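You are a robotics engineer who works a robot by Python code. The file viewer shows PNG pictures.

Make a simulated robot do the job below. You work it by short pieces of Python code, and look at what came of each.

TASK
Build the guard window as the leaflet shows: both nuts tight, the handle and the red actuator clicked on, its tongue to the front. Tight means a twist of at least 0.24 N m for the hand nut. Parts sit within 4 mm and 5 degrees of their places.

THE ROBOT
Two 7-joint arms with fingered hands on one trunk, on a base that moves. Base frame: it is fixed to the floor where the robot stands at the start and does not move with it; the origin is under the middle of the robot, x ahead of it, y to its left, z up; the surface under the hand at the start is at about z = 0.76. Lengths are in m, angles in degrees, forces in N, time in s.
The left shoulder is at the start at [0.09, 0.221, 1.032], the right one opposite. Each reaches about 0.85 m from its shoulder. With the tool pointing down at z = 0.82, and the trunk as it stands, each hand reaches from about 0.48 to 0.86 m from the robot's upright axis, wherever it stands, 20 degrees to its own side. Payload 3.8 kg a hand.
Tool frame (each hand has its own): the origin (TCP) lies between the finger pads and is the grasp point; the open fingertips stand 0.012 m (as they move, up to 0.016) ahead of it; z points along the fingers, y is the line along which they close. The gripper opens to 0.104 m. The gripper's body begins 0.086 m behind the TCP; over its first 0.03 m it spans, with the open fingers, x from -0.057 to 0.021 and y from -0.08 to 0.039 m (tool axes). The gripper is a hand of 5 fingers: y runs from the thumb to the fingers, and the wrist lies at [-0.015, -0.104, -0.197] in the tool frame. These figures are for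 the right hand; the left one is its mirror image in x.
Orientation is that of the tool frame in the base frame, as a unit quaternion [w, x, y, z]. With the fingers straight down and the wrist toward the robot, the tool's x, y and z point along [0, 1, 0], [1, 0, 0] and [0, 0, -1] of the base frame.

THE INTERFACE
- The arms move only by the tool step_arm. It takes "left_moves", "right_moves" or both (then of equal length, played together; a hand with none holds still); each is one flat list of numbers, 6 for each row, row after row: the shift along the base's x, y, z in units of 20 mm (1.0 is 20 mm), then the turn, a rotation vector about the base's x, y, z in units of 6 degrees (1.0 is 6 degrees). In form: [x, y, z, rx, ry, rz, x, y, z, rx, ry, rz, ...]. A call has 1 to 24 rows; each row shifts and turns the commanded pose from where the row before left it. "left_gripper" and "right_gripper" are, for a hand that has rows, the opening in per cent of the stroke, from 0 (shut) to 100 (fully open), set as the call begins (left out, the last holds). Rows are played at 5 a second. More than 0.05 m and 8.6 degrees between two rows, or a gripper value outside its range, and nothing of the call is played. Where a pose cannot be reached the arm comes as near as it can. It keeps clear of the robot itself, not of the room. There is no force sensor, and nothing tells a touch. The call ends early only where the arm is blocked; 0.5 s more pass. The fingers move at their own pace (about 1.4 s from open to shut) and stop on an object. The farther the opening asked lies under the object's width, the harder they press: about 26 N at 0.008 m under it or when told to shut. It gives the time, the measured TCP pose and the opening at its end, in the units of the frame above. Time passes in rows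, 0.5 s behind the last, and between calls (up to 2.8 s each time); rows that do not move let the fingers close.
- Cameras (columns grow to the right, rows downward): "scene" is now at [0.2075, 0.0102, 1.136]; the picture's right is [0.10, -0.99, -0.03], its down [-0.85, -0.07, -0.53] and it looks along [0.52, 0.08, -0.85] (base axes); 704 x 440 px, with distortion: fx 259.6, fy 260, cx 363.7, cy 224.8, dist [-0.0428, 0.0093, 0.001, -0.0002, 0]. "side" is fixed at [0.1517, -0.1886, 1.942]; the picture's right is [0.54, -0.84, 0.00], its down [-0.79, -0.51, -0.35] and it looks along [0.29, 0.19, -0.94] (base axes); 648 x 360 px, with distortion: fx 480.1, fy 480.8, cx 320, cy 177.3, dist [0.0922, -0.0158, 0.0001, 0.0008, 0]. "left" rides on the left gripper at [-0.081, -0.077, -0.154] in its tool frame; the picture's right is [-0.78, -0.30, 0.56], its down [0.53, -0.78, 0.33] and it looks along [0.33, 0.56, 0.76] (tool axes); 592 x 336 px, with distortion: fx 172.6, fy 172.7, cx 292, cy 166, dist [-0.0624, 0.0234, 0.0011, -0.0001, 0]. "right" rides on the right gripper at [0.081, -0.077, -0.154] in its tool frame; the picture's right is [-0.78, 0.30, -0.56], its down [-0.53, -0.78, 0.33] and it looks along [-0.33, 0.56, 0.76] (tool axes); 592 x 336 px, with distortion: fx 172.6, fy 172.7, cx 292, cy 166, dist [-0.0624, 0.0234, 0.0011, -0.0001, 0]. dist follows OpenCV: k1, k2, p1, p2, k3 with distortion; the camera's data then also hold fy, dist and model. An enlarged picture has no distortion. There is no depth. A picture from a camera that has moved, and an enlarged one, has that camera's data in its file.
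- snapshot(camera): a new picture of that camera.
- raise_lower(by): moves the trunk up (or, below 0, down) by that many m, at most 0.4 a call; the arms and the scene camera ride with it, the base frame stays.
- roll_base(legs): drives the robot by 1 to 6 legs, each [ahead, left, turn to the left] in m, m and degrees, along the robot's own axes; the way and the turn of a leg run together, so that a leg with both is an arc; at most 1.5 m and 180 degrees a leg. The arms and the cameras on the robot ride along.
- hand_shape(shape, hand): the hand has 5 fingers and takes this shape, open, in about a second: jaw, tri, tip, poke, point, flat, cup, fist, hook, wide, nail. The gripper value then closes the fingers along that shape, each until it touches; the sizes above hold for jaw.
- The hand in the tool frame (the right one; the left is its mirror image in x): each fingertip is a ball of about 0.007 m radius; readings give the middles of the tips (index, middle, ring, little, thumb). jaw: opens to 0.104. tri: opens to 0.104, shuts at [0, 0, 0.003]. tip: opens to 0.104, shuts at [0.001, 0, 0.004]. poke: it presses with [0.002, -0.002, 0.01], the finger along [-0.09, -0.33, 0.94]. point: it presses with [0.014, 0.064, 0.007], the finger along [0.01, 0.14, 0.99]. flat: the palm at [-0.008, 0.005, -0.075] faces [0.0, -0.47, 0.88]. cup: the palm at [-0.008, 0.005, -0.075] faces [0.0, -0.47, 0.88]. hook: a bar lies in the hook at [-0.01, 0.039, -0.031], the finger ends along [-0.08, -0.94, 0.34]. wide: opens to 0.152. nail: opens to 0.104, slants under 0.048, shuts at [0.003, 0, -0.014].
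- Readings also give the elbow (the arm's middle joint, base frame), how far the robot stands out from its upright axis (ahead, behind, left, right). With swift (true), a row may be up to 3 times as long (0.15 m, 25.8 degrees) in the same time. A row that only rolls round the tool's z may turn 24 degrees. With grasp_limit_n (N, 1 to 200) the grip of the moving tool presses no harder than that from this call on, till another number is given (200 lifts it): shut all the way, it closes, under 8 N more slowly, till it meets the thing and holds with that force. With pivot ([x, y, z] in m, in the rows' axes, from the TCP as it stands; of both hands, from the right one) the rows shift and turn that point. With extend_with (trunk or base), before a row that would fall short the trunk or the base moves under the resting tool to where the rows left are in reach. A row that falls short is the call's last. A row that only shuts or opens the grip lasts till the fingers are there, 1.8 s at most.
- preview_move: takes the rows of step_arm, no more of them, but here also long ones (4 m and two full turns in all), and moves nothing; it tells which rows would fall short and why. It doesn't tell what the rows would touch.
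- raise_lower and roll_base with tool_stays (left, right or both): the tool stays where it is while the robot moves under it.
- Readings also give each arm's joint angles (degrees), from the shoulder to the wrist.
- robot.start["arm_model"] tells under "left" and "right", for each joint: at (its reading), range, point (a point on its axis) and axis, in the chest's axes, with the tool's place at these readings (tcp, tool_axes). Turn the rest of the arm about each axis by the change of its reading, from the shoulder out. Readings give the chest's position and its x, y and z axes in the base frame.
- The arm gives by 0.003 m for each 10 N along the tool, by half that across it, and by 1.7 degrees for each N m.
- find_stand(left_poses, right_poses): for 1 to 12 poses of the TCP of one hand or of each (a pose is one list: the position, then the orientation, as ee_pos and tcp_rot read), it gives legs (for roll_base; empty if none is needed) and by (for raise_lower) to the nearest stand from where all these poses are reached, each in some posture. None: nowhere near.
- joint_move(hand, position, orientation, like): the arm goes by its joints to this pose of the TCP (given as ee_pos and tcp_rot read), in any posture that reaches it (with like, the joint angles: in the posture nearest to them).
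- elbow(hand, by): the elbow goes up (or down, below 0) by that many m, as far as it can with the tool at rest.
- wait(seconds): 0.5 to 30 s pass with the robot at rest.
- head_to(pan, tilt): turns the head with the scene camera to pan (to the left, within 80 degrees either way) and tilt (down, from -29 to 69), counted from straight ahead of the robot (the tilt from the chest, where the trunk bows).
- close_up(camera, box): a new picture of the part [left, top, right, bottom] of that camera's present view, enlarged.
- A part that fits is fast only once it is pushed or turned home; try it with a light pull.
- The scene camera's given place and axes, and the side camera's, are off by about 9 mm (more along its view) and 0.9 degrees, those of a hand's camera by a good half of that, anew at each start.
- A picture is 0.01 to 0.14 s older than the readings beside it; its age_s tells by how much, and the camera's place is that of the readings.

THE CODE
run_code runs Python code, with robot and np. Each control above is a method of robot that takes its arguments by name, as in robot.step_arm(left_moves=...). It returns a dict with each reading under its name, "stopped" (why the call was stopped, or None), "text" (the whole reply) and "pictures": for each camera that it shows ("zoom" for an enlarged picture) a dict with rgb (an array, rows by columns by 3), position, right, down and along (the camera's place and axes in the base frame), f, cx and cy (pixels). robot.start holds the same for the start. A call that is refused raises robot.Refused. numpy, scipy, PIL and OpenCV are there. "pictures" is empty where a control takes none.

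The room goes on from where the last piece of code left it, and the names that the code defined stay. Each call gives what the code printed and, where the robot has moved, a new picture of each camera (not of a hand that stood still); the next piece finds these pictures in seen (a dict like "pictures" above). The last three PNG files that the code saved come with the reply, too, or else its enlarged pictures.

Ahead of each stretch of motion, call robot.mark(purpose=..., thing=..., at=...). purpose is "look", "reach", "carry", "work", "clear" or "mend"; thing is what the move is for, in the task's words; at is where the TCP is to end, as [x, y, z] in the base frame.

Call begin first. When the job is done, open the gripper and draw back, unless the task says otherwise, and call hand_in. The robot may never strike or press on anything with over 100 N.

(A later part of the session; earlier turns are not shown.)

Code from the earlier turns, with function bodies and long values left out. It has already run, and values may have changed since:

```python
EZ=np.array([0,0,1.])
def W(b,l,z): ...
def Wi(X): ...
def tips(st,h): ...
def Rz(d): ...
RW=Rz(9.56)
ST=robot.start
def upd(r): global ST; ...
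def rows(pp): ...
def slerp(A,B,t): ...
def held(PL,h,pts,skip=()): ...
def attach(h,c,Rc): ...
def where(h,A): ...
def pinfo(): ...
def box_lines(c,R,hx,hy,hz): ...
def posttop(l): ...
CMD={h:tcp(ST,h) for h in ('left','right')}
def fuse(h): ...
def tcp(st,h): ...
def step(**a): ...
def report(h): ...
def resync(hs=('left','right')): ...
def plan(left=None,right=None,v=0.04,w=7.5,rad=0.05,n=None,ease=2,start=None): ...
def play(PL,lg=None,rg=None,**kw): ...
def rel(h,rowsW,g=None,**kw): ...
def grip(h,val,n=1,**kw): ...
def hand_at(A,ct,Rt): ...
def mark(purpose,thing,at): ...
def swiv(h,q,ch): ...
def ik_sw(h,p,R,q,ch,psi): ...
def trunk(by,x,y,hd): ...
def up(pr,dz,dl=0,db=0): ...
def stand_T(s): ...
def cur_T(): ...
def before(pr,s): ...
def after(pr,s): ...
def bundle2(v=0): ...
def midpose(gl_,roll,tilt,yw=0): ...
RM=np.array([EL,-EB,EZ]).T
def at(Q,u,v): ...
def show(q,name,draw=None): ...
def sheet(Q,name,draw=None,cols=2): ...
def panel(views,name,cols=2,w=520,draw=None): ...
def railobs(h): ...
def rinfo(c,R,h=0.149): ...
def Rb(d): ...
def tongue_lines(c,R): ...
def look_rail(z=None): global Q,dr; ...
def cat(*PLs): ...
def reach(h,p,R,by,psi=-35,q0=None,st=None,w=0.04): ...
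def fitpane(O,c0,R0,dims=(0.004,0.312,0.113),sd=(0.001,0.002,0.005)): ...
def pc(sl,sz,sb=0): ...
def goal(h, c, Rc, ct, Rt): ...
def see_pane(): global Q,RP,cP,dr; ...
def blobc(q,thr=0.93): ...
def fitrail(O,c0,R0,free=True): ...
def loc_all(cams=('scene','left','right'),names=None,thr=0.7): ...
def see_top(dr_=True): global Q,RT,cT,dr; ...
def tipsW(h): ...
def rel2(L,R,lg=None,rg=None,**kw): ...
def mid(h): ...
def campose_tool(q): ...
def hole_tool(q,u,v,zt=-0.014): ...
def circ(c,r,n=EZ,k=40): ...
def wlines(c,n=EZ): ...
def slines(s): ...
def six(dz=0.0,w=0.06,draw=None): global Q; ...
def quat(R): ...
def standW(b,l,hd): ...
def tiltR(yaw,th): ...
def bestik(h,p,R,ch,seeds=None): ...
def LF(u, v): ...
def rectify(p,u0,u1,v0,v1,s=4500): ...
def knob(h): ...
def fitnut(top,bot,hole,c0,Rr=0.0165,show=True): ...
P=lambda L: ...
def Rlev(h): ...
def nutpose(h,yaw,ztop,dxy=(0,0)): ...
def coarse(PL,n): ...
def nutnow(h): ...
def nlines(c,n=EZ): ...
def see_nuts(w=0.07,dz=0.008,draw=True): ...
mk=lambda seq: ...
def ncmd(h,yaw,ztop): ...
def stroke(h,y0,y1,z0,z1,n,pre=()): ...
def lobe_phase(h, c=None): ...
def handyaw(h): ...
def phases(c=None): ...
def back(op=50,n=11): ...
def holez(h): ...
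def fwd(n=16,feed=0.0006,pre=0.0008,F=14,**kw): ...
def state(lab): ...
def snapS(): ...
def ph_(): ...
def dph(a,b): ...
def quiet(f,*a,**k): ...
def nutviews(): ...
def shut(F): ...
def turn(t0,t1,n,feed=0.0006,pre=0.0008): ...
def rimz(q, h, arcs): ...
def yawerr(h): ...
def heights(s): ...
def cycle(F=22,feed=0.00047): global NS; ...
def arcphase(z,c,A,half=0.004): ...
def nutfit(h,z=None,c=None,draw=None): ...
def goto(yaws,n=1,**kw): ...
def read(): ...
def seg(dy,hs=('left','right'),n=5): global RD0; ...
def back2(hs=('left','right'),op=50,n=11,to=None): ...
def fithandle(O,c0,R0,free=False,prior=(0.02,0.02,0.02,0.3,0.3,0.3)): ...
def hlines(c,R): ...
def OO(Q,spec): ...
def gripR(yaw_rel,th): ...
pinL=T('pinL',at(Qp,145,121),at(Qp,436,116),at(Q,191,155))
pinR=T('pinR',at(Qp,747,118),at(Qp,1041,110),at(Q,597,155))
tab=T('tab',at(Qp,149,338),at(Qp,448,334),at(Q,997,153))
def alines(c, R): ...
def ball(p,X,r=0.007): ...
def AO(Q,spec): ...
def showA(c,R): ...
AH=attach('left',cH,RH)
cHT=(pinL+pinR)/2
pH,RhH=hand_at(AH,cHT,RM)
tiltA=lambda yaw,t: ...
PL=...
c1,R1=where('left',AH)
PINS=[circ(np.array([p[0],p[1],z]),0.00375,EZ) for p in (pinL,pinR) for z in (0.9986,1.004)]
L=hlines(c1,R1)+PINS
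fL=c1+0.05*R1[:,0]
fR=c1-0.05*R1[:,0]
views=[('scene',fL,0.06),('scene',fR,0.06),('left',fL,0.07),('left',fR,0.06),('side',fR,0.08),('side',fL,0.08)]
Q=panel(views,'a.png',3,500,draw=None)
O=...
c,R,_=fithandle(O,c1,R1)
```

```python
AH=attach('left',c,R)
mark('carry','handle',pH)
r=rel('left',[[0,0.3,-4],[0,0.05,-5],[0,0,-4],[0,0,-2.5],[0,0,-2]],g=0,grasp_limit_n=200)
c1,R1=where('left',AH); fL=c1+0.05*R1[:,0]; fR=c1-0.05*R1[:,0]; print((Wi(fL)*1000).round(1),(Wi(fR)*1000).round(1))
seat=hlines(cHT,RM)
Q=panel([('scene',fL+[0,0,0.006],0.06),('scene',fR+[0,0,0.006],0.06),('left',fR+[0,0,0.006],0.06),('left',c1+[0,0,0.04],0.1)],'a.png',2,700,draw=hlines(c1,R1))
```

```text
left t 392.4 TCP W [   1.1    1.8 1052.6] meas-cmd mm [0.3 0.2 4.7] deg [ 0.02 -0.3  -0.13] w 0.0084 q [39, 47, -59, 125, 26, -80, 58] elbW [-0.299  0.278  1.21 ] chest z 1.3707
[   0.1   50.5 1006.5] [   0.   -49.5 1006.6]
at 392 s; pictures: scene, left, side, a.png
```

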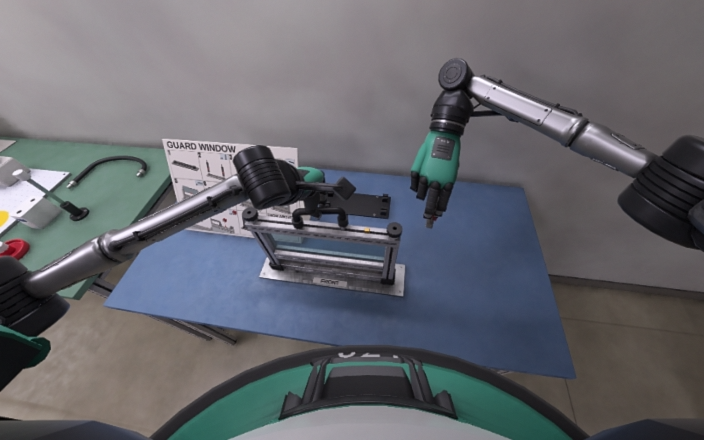

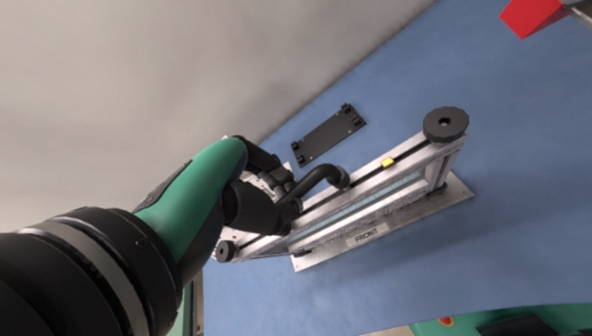

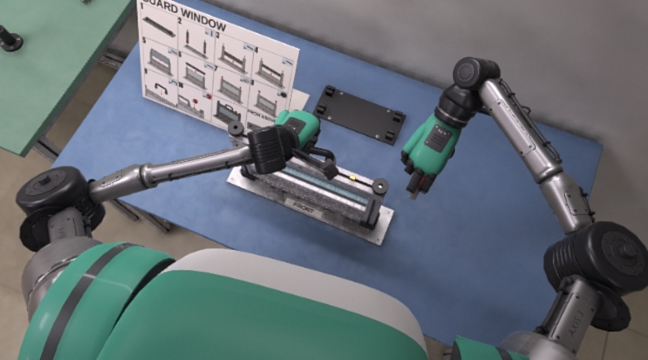

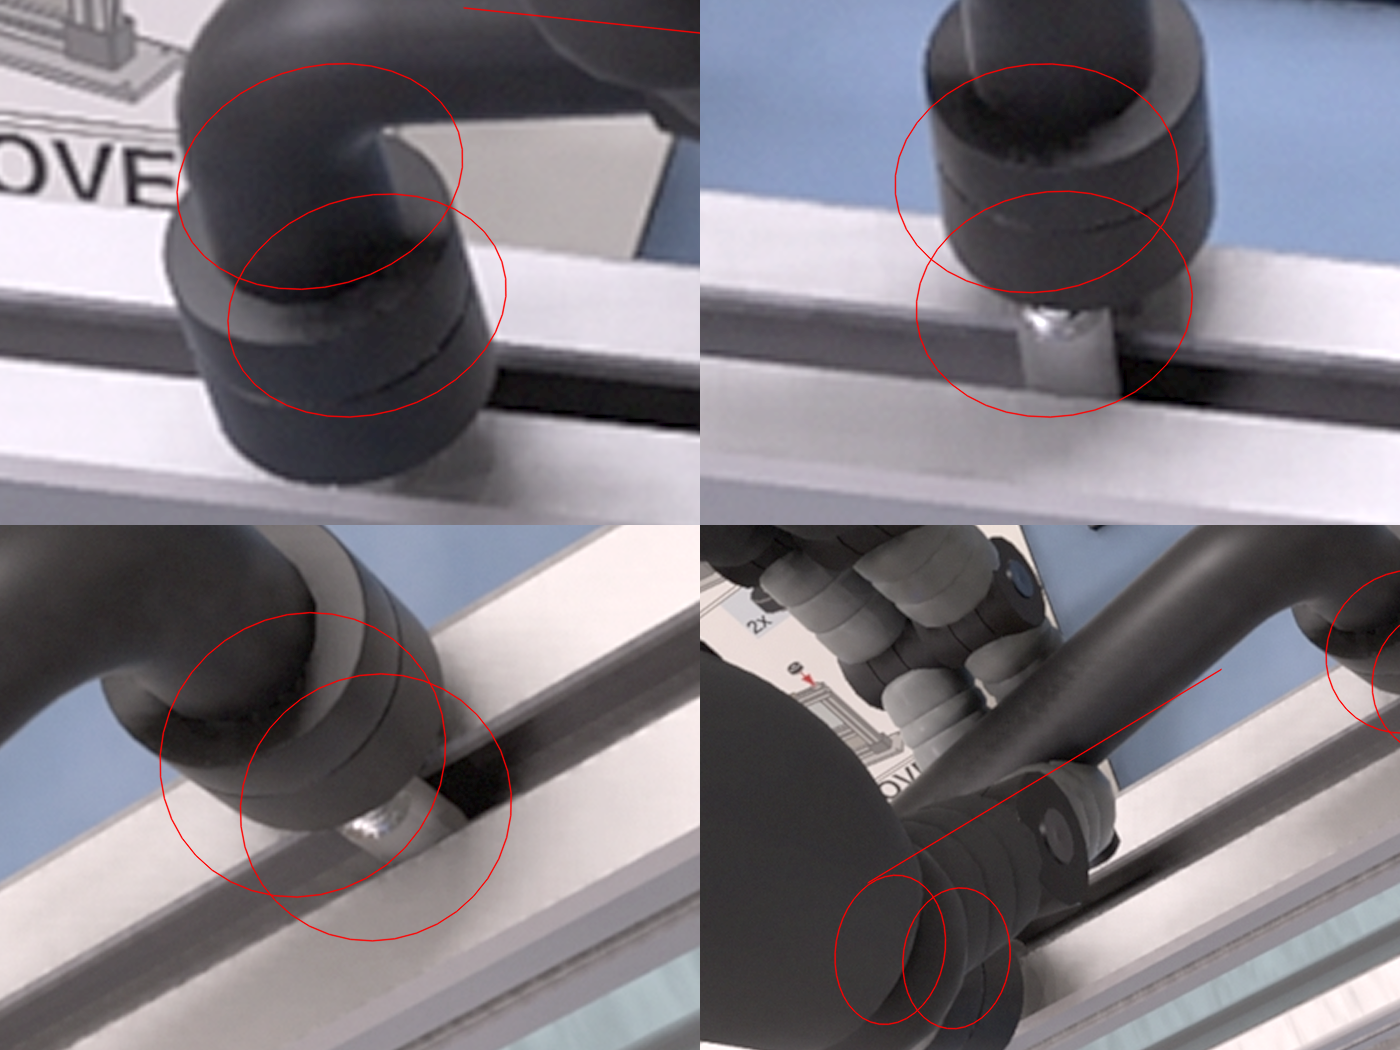

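```python
print(tipsW('left').round(1))
p,Rt=tcp(ST,'left'); print(((np.array(tips(ST,'left'))-p)@Rt*1000).round(1))
loc_all(('scene','left'))
O=OO(Q,[(('ct',1),[(165,250),(280,345),(450,195)]),(('cb',1),[(240,455),(330,486),(440,455),(494,385)]),
 (('ct',-1),[(926,65),(1040,168),(1203,50)]),(('cb',-1),[(965,270),(1060,307),(1160,285),(1213,215)]),
 (('ct',-1),[(103,690),(200,765),(340,710),(362,600)]),(('cb',-1),[(443,690),(400,785),(290,830)]),(('cb',1),[(1022,965),(1015,1015)])])
c,R,_=fithandle(O,c1,R1)
Q2=panel([('scene',c1+[0,0,0.03],0.16),('left',c1+[0,0,0.03],0.16),('side',c1+[0,0,0.03],0.2)],'a.png',2,700,draw=hlines(c,R))
```

```text
[[  11.9   -4.7 1048.6]
 [   9.8   11.1 1050.9]
 [  -2.6   26.9 1118.4]
 [  -5.3   37.7 1122.9]
 [  -7.    -0.5 1050.1]]
[[ -6.5  10.8   4. ]
 [  9.3   8.7   1.7]
 [ 25.4  -3.5 -65.7]
 [ 36.2  -6.2 -70.2]
 [ -2.3  -8.1   2.5]]
0 scene pFL 1.15 [0.1 0.2] | 1 scene pFR 1.27 [0.1 0.4] | 2 scene pBR 1.17 [0.1 0.1] | 3 scene rFR 0.78 [ 0.4 -0.1] | 4 scene rBR 0.88 [ 0.2 -0.1] | 5 left pFL 1.06 [-0.6 -2.1] | 6 left pFR 1.2 [-5.1 -1.8] | 7 left rFL 0.8 [-1.3 -0.2] | 8 left rFR 0.94 [-2.1 -0.1] | 9 left rBR 0.76 [-1.8 -0.1] | 
scene shift W mm [ 0.4 -0.1 -0. ] rot W [0.01 0.02 0.01] res [-0.1 -0.2  0.2 -0.3  0.2  0.1 -0.3  0.2 -0.   0.2]
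left shift W mm [-0.7 -0.5  0.6] rot W [ 0.01  0.05 -0.03] res [-0.2  0.4 -0.1 -0.   0.  -0.3  0.2 -0.2  0.1  0.1]
feet L [ -25.4   34.2 1034.7] R [ -26.2  -63.  1058.1] rot W [-13.49   6.37  -1.22] dims [11.9 18.4  7.8 43.9 49.8] res [-0.3  1.8  0.3  1.5  0.  -0.5 -2.1 -2.3  0.3  1.  -0.1 -2.4 -2.5 -3.   5.8 -3.5 -6.4  0.2 -0.3 -4.1  2.6  4.4 -0. ]
at 392 s; pictures: a.png
```

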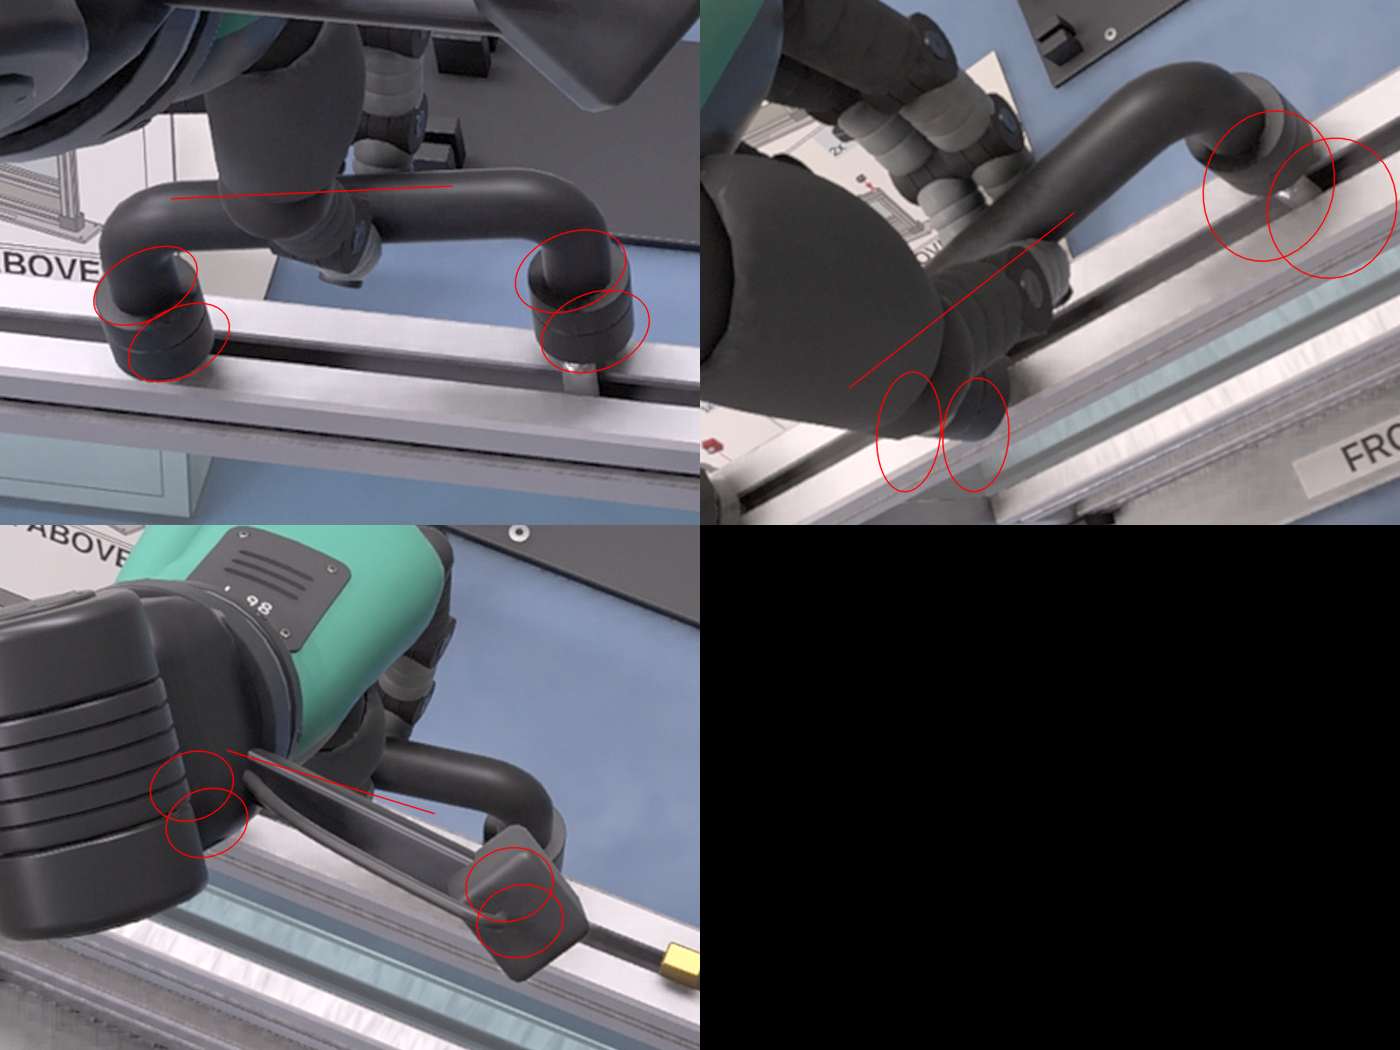

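```python
c,R,_=fithandle(O,c1+[0,0,0.002],Rz(8)@R1,prior=(0.005,0.005,0.005,0.1,0.1,0.1))
Q2=panel([('scene',c1+[0,0,0.03],0.16),('left',c1+[0,0,0.03],0.16),('side',c1+[0,0,0.03],0.2)],'a.png',2,700,draw=hlines(c,R))
print(((np.array(tips(ST,'left'))-c)@R*1000).round(1))
```

```text
feet L [  -8.8   48.4 1008.6] R [  10.2  -49.8 1007.7] rot W [ 0.12  4.33 10.95] dims [11.9 18.4  7.8 43.9 49.8] res [ 0.1 -0.  -0.2  0.1  0.   0.2  0.1 -0.3 -0.1 -0.   0.1 -0.1  0.1 -0.   0.  -0.1  0.8 -0.2  0.1 -0.2  0.   0.2 -1.4]
[[ -6.8  -8.   41.7]
 [  9.1  -8.7  43.9]
 [ 27.6   5.3 110.4]
 [ 38.8   6.3 114.7]
 [  0.9   9.9  41.8]]
at 392 s; pictures: a.png
```

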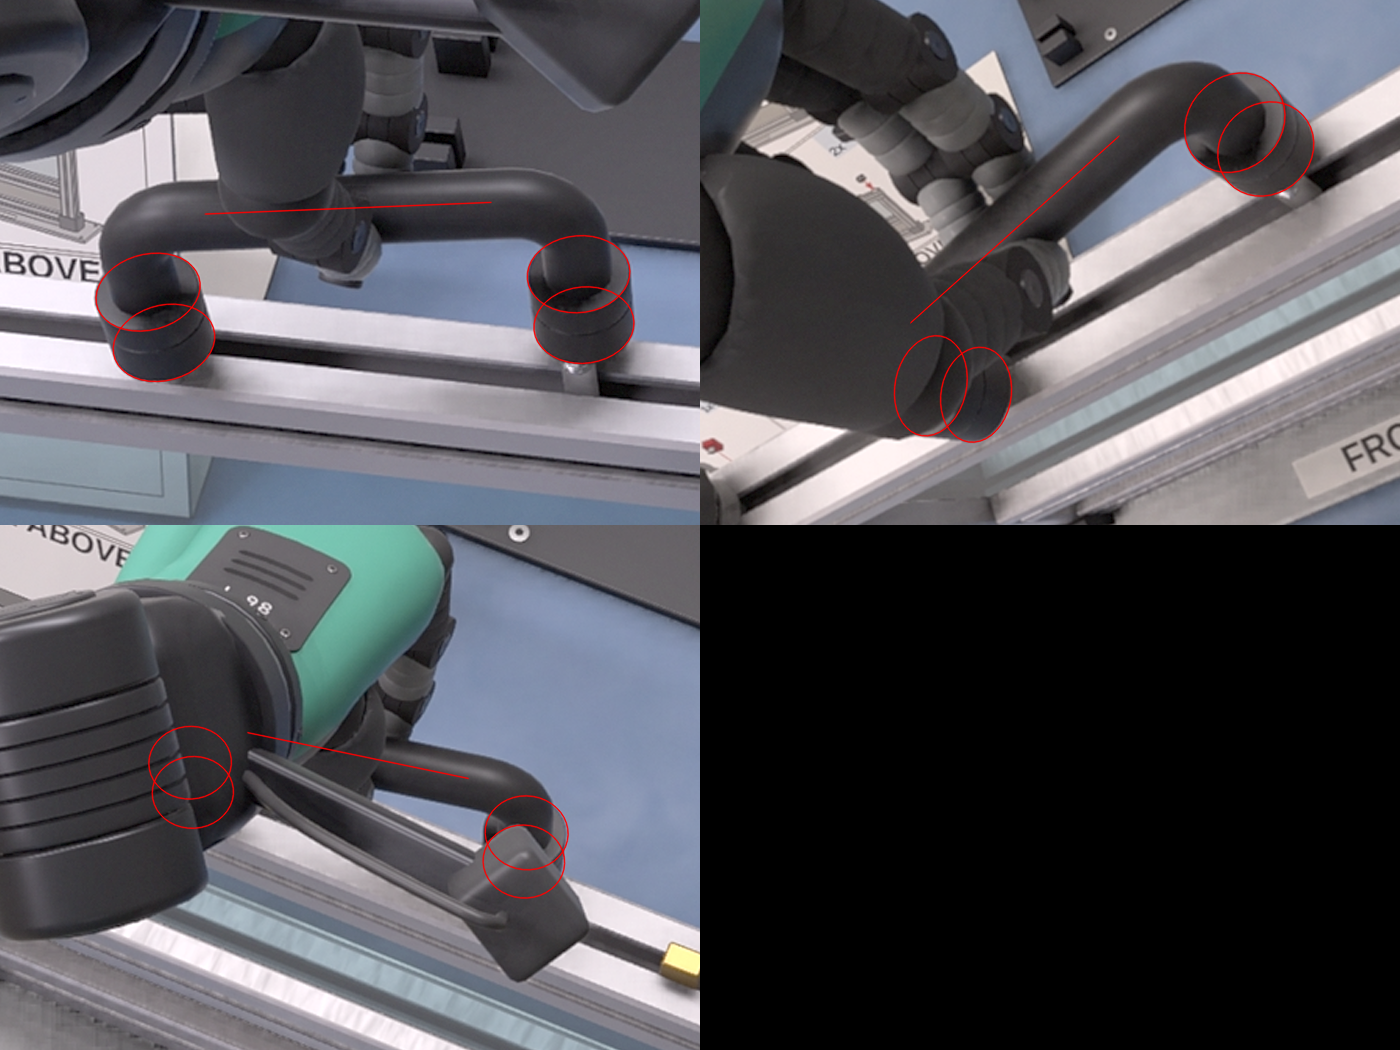

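```python
mark('mend','handle',pH+[0,0,0.013])
r=rel('left',[[0,0,4],[0,0,4],[0,0,2],[0,0,0],[0,0,0]],g=0,grasp_limit_n=14)
p,Rt=tcp(ST,'left'); print(((np.array(tips(ST,'left'))-p)@Rt*1000).round(1))
loc_all(('scene','left'))
c1,R1=where('left',AH); fL=c1+0.05*R1[:,0]; fR=c1-0.05*R1[:,0]; print((Wi(fL)*1000).round(1),(Wi(fR)*1000).round(1))
Q=panel([('scene',fL+[0,0,0.006],0.06),('scene',fR+[0,0,0.006],0.06),('left',fR+[0,0,0.006],0.06),('left',c1+[0,0.02,0.025],0.1)],'a.png',2,700,draw=hlines(c1,R1))
```

```text
left t 393.7 TCP W [   0.6    2.1 1058.7] meas-cmd mm [-0.1  0.6  0.9] deg [ 0.09 -0.01 -0.23] w 0.0084 q [39, 47, -58, 126, 27, -80, 57] elbW [-0.299  0.277  1.214] chest z 1.3715
[[ -8.3  11.6   4.1]
 [  9.5   9.4   3. ]
 [ 25.4  -3.5 -65.7]
 [ 36.2  -6.2 -70.2]
 [ -1.9 -10.7   2.5]]
0 scene pFL 1.22 [0.1 0.3] | 1 scene pFR 1.23 [0.  0.5] | 2 scene pBR 1.21 [-0.   0.1] | 3 scene rFR 0.82 [0.3 0.1] | 4 scene rBR 0.84 [0.3 0. ] | 5 left pFL 1.05 [ 1.1 -1. ] | 6 left pFR 1.18 [-0.2  1.4] | 7 left rFL 0.81 [1.1 0.5] | 8 left rFR 0.92 [0.8 1.1] | 9 left rBR 0.77 [0.9 0.9] | 
scene shift W mm [ 0.3 -0.1 -0. ] rot W [0.01 0.01 0.01] res [-0.  -0.2  0.1 -0.3  0.2  0.2 -0.2  0.1 -0.1  0.2]
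left shift W mm [ 0.  -0.3  0.9] rot W [ 0.02 -0.01  0.05] res [-0.2  0.7 -0.3 -0.2  0.  -0.   0.2 -0.3  0.3 -0.1]
[   0.2   50.8 1013. ] [  -0.1  -49.2 1012.9]
at 394 s; pictures: scene, left, side, a.png
```

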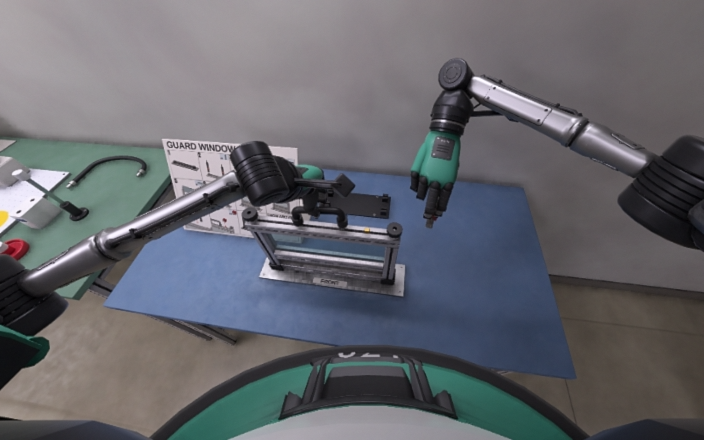

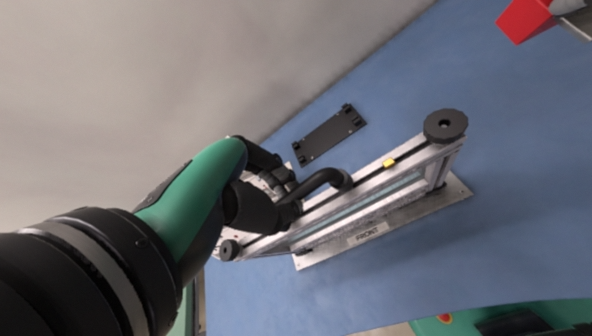

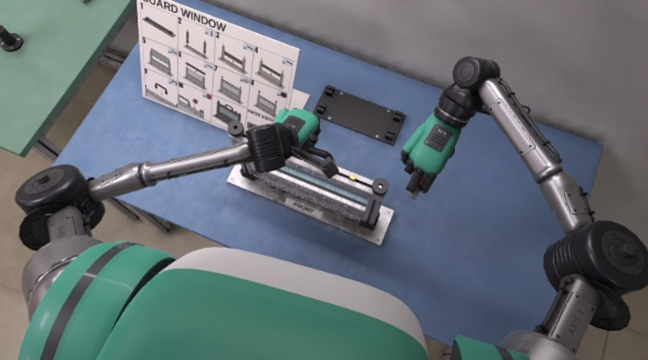

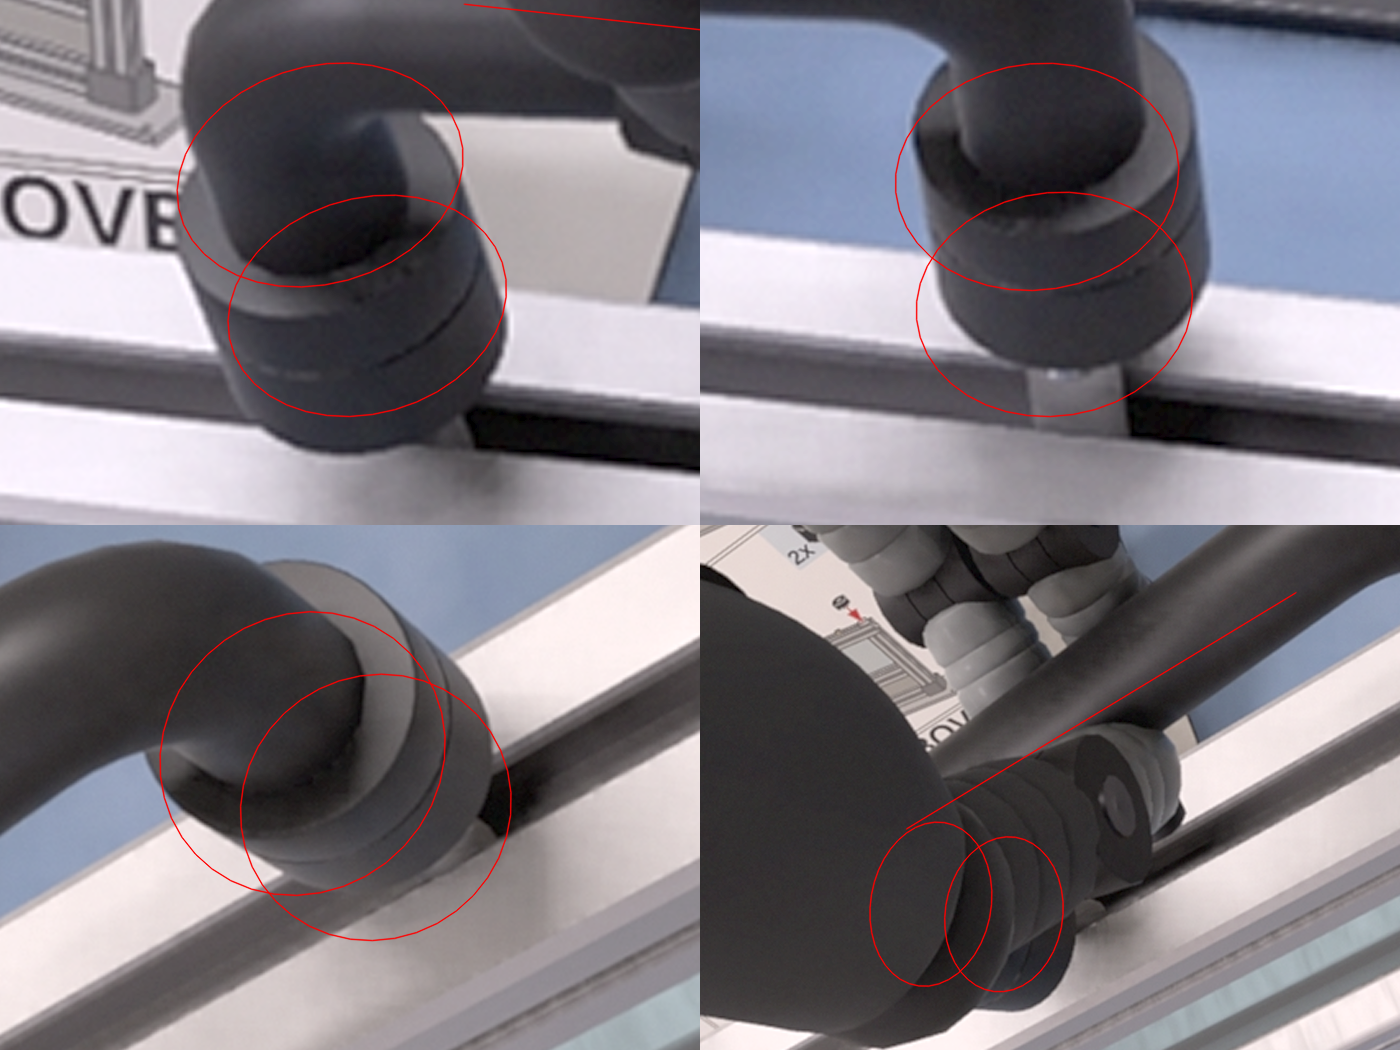

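```python
r=upd(robot.wait(seconds=1.0)); report('left')
p,Rt=tcp(ST,'left'); print(((np.array(tips(ST,'left'))-p)@Rt*1000).round(1))
loc_all(('scene','left'))
c1,R1=where('left',AH); fL=c1+0.05*R1[:,0]; fR=c1-0.05*R1[:,0]; print((Wi(fL)*1000).round(1),(Wi(fR)*1000).round(1))
Q=panel([('scene',fL+[0,0,0.006],0.06),('scene',fR+[0,0,0.006],0.06),('left',fR+[0,0,0.006],0.06),('left',c1+[0,0.02,0.025],0.1)],'a.png',2,700,draw=None)
```

```text
left t 394.7 TCP W [   0.6    2.1 1058.7] meas-cmd mm [-0.1  0.6  0.9] deg [ 0.08 -0.01 -0.24] w 0.0082 q [39, 47, -58, 126, 27, -80, 57] elbW [-0.299  0.277  1.214] chest z 1.3715
[[ -8.9  10.6   3.8]
 [  9.5   9.4   3. ]
 [ 25.4  -3.5 -65.7]
 [ 36.2  -6.2 -70.2]
 [ -1.9 -10.7   2.5]]
0 scene pFL 1.23 [0.1 0.2] | 1 scene pFR 1.21 [0.  0.3] | 2 scene pBR 1.2 [-0. -0.] | 3 scene rFR 0.81 [0.3 0. ] | 4 scene rBR 0.84 [ 0.2 -0.1] | 5 left pFL 1.03 [ 1.  -1.1] | 6 left pFR 1.2 [-0.5  1.3] | 7 left rFL 0.8 [1.1 0.5] | 8 left rFR 0.94 [0.8 1.1] | 9 left rBL 0.7 [1.3 0.6] | 10 left rBR 0.8 [0.9 0.9] | 
scene shift W mm [ 0.2 -0.1  0. ] rot W [0.01 0.01 0.01] res [-0.  -0.2  0.1 -0.2  0.2  0.3 -0.2  0.  -0.1  0.1]
left shift W mm [-0.1 -0.3  1. ] rot W [ 0.02 -0.01  0.05] res [-0.1  0.6 -0.2 -0.2  0.   0.   0.3 -0.3 -0.1 -0.2  0.3  0. ]
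[   0.1   50.7 1013. ] [  -0.2  -49.3 1013. ]
at 395 s; pictures: scene, side, a.png
```

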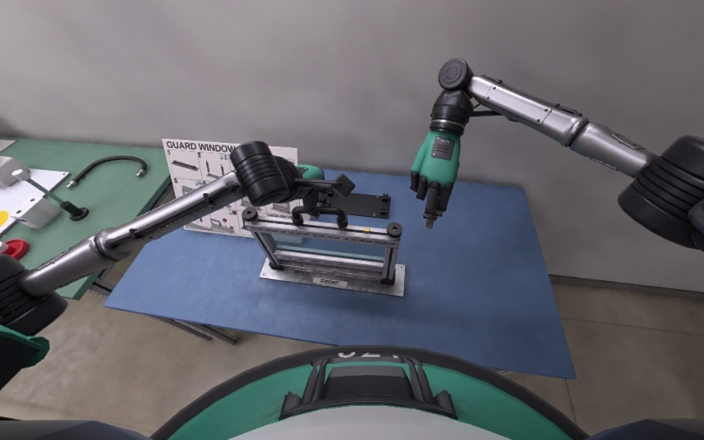

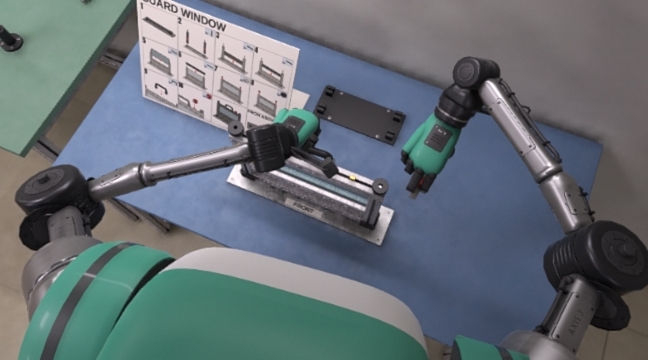

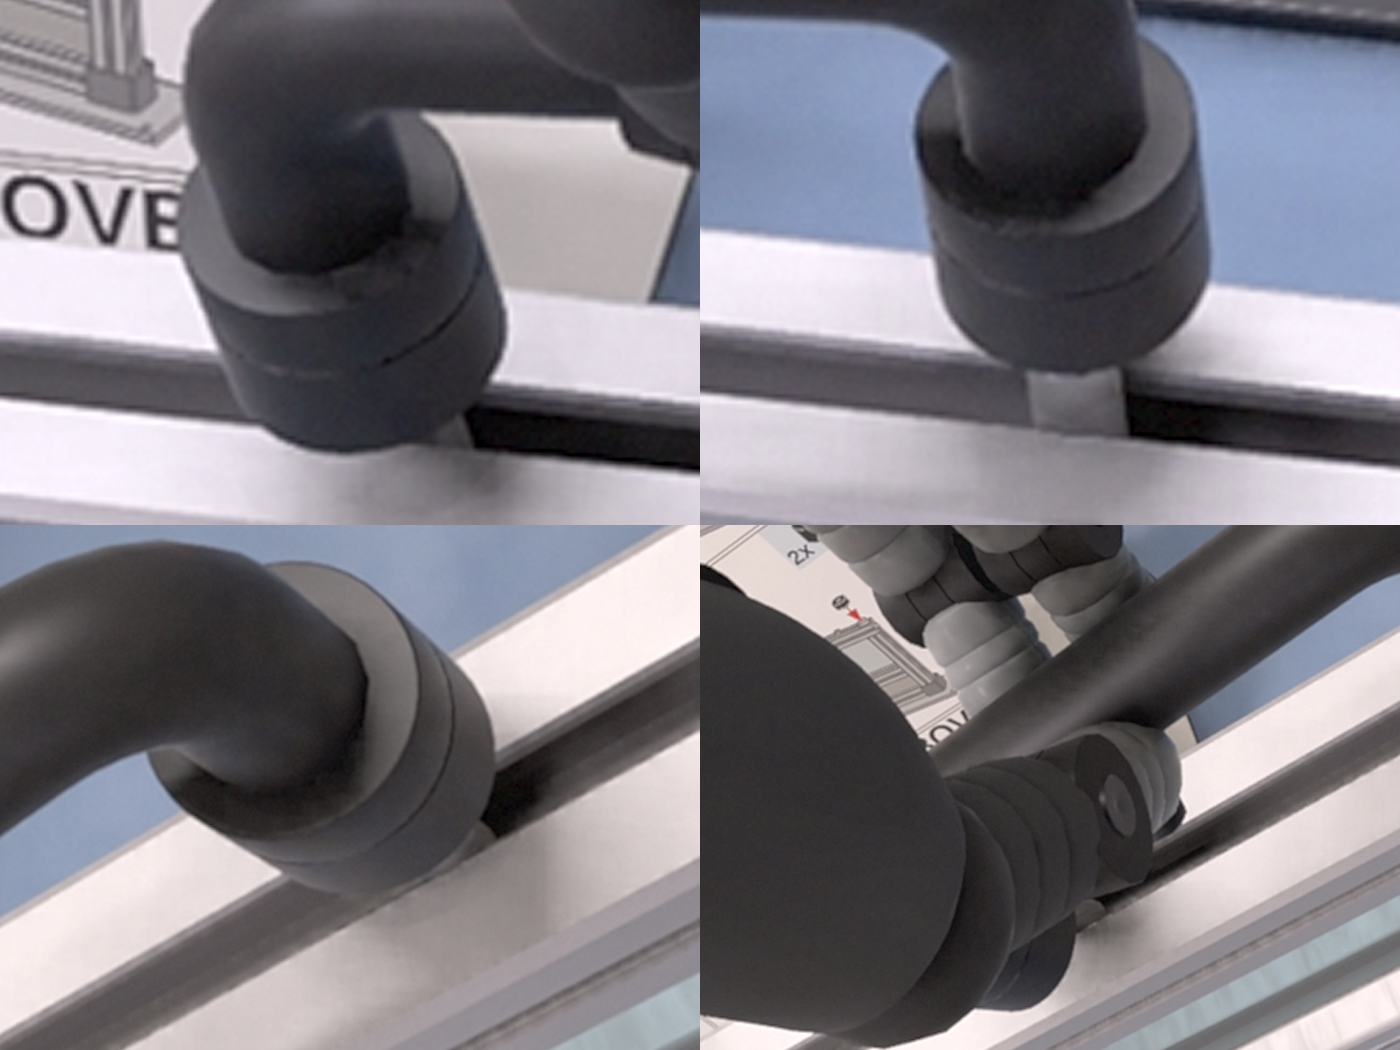

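```python
O=OO(Q,[(('ct',1),[(181,225),(215,295),(290,318),(380,295),(462,200),(440,135)]),(('cb',1),[(262,425),(345,452),(430,432),(485,385),(506,330)]),
 (('ct',-1),[(916,135),(960,215),(1050,237),(1140,212),(1196,120),(1170,58)]),(('cb',-1),[(950,315),(1000,360),(1070,372),(1150,350),(1200,300)]),
 (('ct',-1),[(150,755),(190,815),(270,840),(370,795),(416,690),(385,605),(310,562)]),(('cb',-1),[(495,760),(470,830),(420,877),(350,895)]),(('cb',1),[(1074,940),(1055,985),(1010,1010)]),
 (('bar',0),[(500,114),(600,117),(1180,717),(1330,597),(1050,660),(1200,548)])])
c,R,_=fithandle(O,c1,Rz(4)@R1,prior=(0.005,0.005,0.005,0.1,0.1,0.1))
Q2=panel([('scene',c1+[0,0,0.03],0.16),('left',c1+[0,0,0.03],0.16),('side',c1+[0,0,0.03],0.2)],'a.png',2,700,draw=hlines(c,R))
print(((np.array(tips(ST,'left'))-c)@R*1000).round(1))
```

```text
feet L [  -3.6   49.5 1012.8] R [   3.8  -50.3 1013.8] rot W [-0.67  2.2   4.22] dims [11.9 18.4  7.8 43.9 49.8] res [-0.3  0.1  0.1 -0.3 -0.1 -0.2 -0.   0.1  0.1 -0.1 -0.2 -0.3 -0.1 -0.2  0.   0.1  0.2 -0.2  0.1  0.1  0.1  0.1 -0.2  0.  -0.  -0.3 -0.4 -0.4  0.1
  0.1  0.1  0.2  0.2 -0.1 -0.2 -0.2  0.1  0.1  0.1 -1.2 -0.2 -0.2]
[[ -7.9  -9.5  42.2]
 [ 10.5  -9.6  43.2]
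 [ 26.3   4.5 111.7]
 [ 37.2   6.6 116.3]
 [  0.6  11.3  42.8]]
at 395 s; pictures: a.png
```

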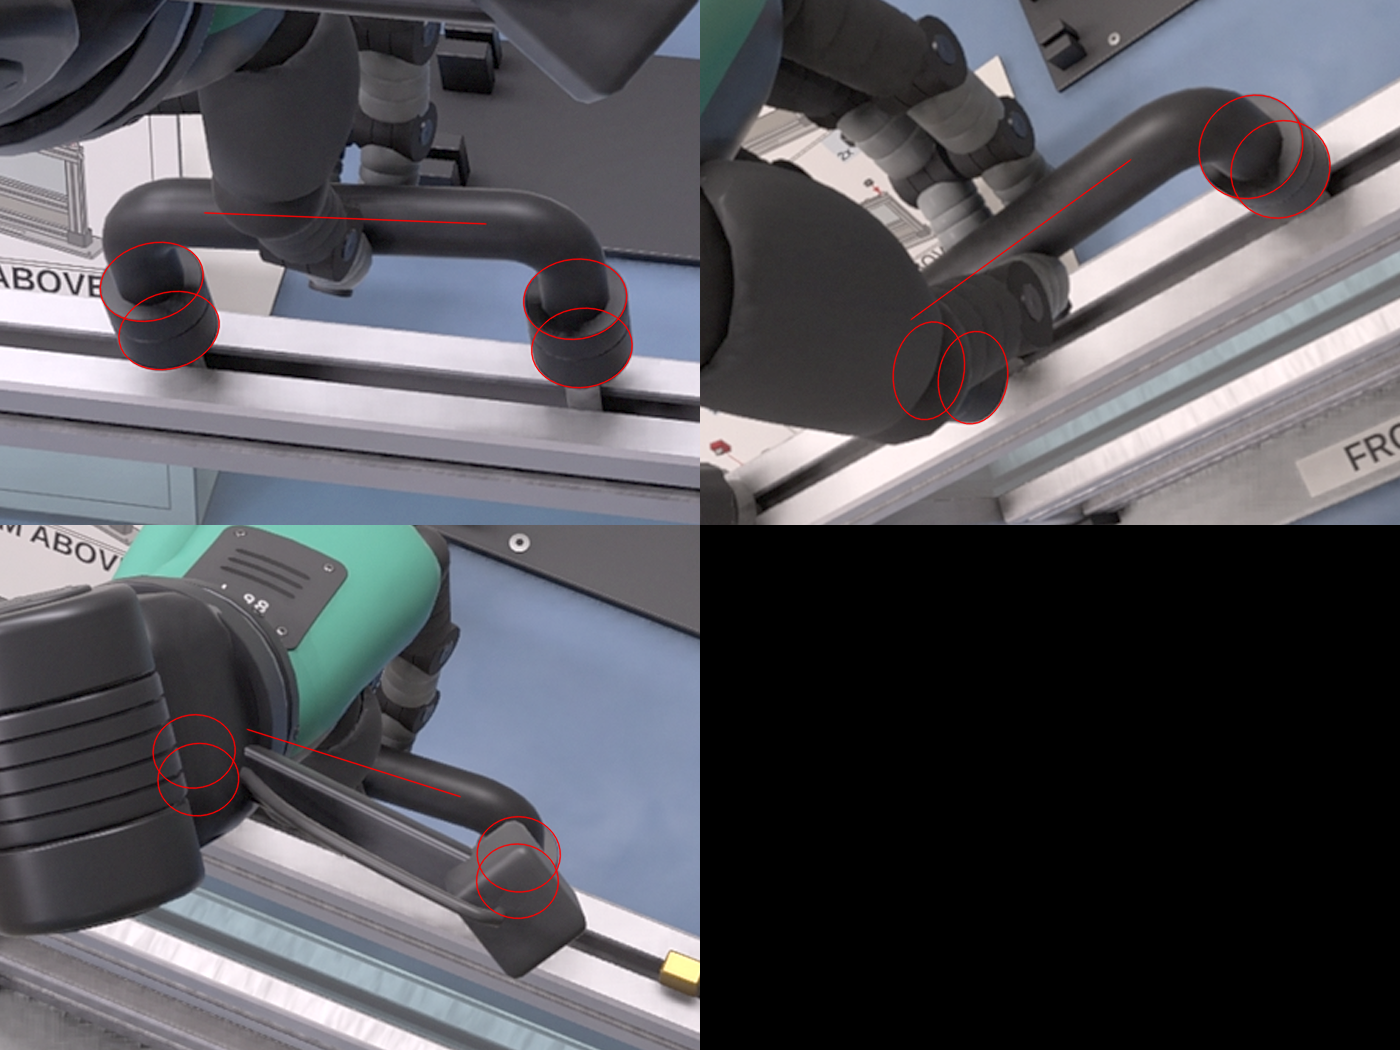

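```python
AH=attach('left',c,R)
cP=W(0.0005,-0.00005,1.0102)
g=goal('left',c,R,cP,RM)
mark('carry','handle',g[0])
PL={'left':mk([CMD['left'],((CMD['left'][0]+g[0])/2+[0,0,0.0008],slerp(CMD['left'][1],g[1],0.55)),g,g])}
r=play(PL)
loc_all(('scene','left'))
c1,R1=where('left',AH); fL=c1+0.05*R1[:,0]; fR=c1-0.05*R1[:,0]; print((Wi(fL)*1000).round(1),(Wi(fR)*1000).round(1))
Q=panel([('scene',fL+[0,0,0.006],0.06),('scene',fR+[0,0,0.006],0.06),('left',fR+[0,0,0.006],0.06),('left',c1+[0,0.02,0.025],0.1)],'a.png',2,700,draw=hlines(cP,RM))
```

```text
left t 395.4 TCP W [  -1.     3.1 1056.4] meas-cmd mm [-0.5  1.7  1.6] deg [ 0.29 -0.02  0.17] w 0.0083 q [38, 49, -59, 127, 26, -77, 55] elbW [-0.303  0.284  1.216] chest z 1.3715
0 scene pFL 1.2 [-0.1  0.1] | 1 scene pFR 1.19 [-0.1  0.3] | 2 scene pBR 1.23 [-0.1 -0.1] | 3 scene rFR 0.77 [ 0.2 -0.2] | 4 scene rBR 0.85 [ 0.2 -0.2] | 5 left pFL 1.1 [-1.9  0.7] | 6 left pFR 1.2 [-6.1  0.4] | 7 left rFL 0.81 [-3.4  1.1] | 8 left rFR 0.88 [-4.1  0.7] | 9 left rBR 0.76 [-4.   0.7] | 
scene shift W mm [ 0.3 -0.1 -0.1] rot W [0.01 0.02 0.01] res [-0.  -0.2  0.1 -0.3  0.2  0.3 -0.2  0.2 -0.1  0.1]
left shift W mm [ 0.3 -1.2 -0. ] rot W [ 0.    0.11 -0.1 ] res [-0.6  0.4 -0.2 -0.4  0.2 -0.3  0.5  0.1  0.5  0.3]
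[   0.    50.2 1010.6] [   0.6  -49.8 1010.3]
at 395 s; pictures: scene, left, side, a.png
```

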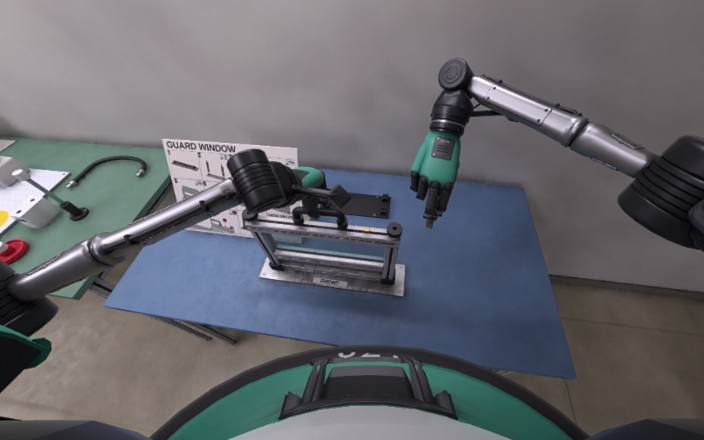

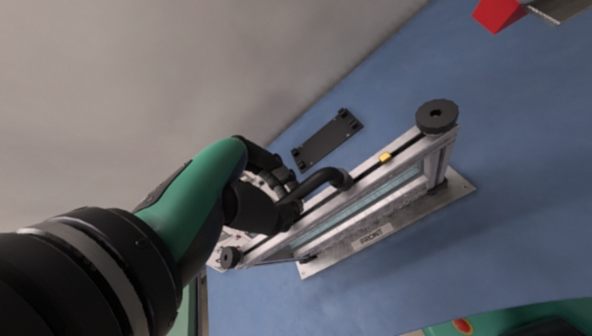

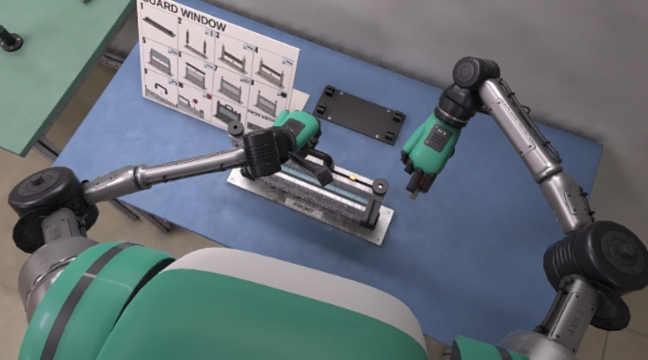

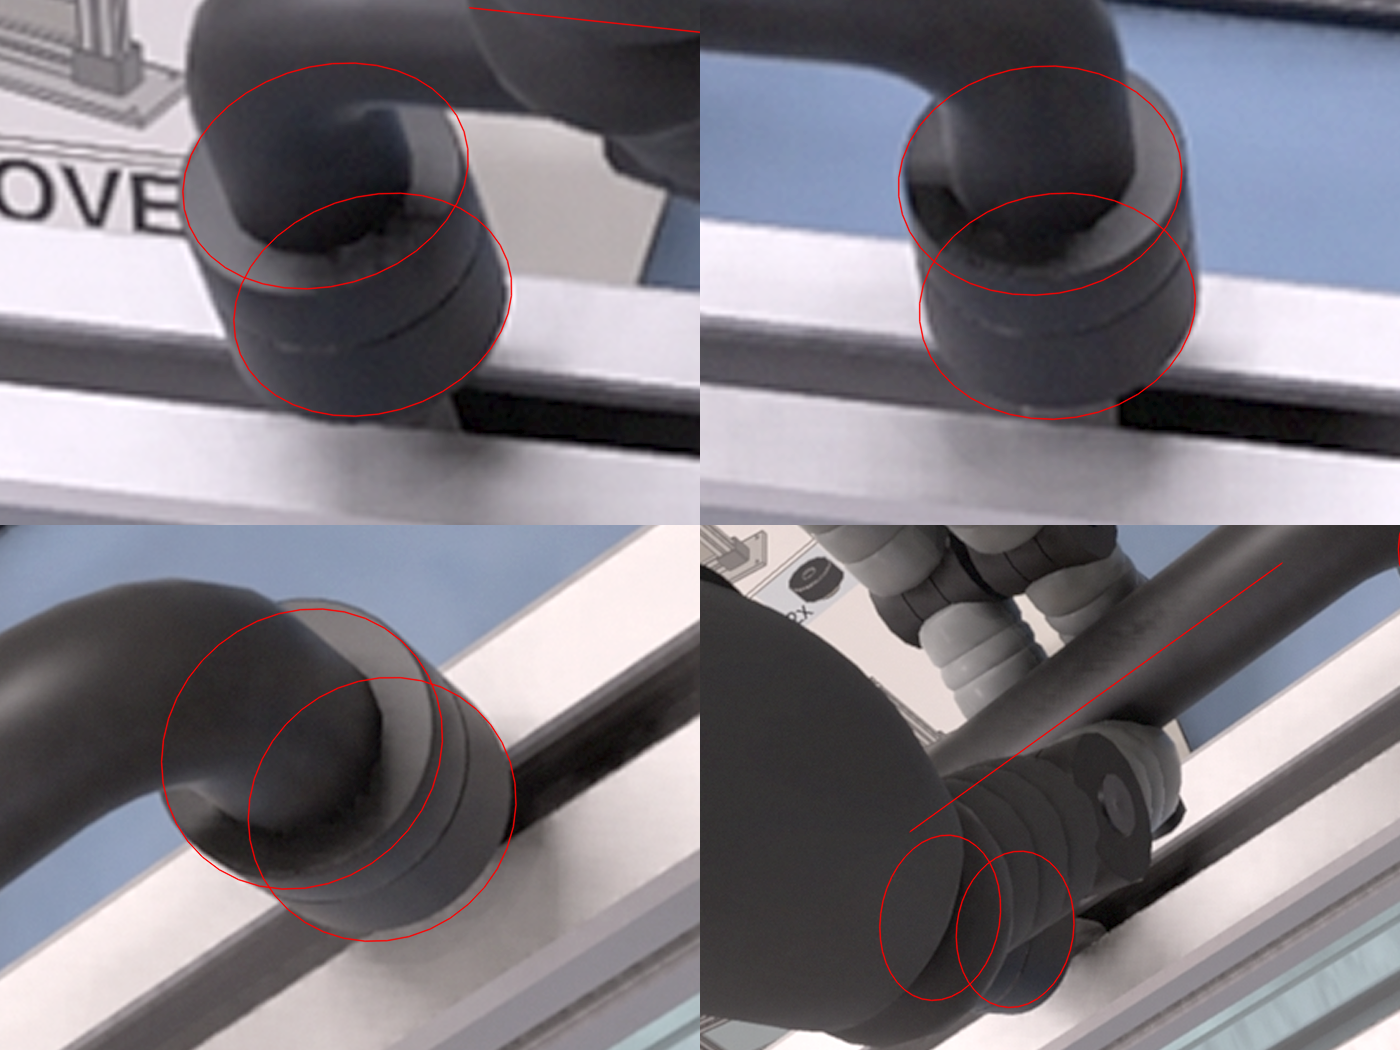

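```python
loc_all(('scene','left')); report('left')
Q=panel([('scene',fL+[0,0,0.006],0.06),('scene',fR+[0,0,0.006],0.06),('left',fR+[0,0,0.006],0.06),('left',fL+[0,0.0,0.006],0.06)],'a.png',2,700,draw=hlines(cP,RM))
```

```text
0 scene pFL 1.19 [0.  0.1] | 1 scene pFR 1.19 [-0.1  0.2] | 2 scene pBR 1.22 [-0.1 -0.2] | 3 scene rFR 0.77 [ 0.1 -0.1] | 4 scene rBR 0.86 [ 0.1 -0.1] | 5 left pFL 1.09 [ 0.2 -0.3] | 6 left pFR 1.19 [0.3 0.4] | 7 left rFL 0.81 [-0.2  0.1] | 8 left rFR 0.88 [-0.3 -0.1] | 9 left rBR 0.72 [-0.4 -0.2] | 
scene shift W mm [ 0.3 -0.1 -0.1] rot W [0.01 0.02 0.01] res [-0.  -0.2  0.2 -0.3  0.2  0.3 -0.2  0.2 -0.1  0.1]
left shift W mm [ 0.4 -1.2 -0.1] rot W [ 0.01  0.12 -0.09] res [-0.6  0.5 -0.3 -0.5  0.2 -0.3  0.5  0.1  0.7  0.2]
left t 395.4 TCP W [  -0.1    1.8 1056.1] meas-cmd mm [0.3 0.4 1.4] deg [0.29 0.04 0.1 ] w 0.0083 q [38, 49, -59, 127, 26, -77, 55] elbW [-0.303  0.284  1.216] chest z 1.3715
at 395 s; pictures: a.png
```

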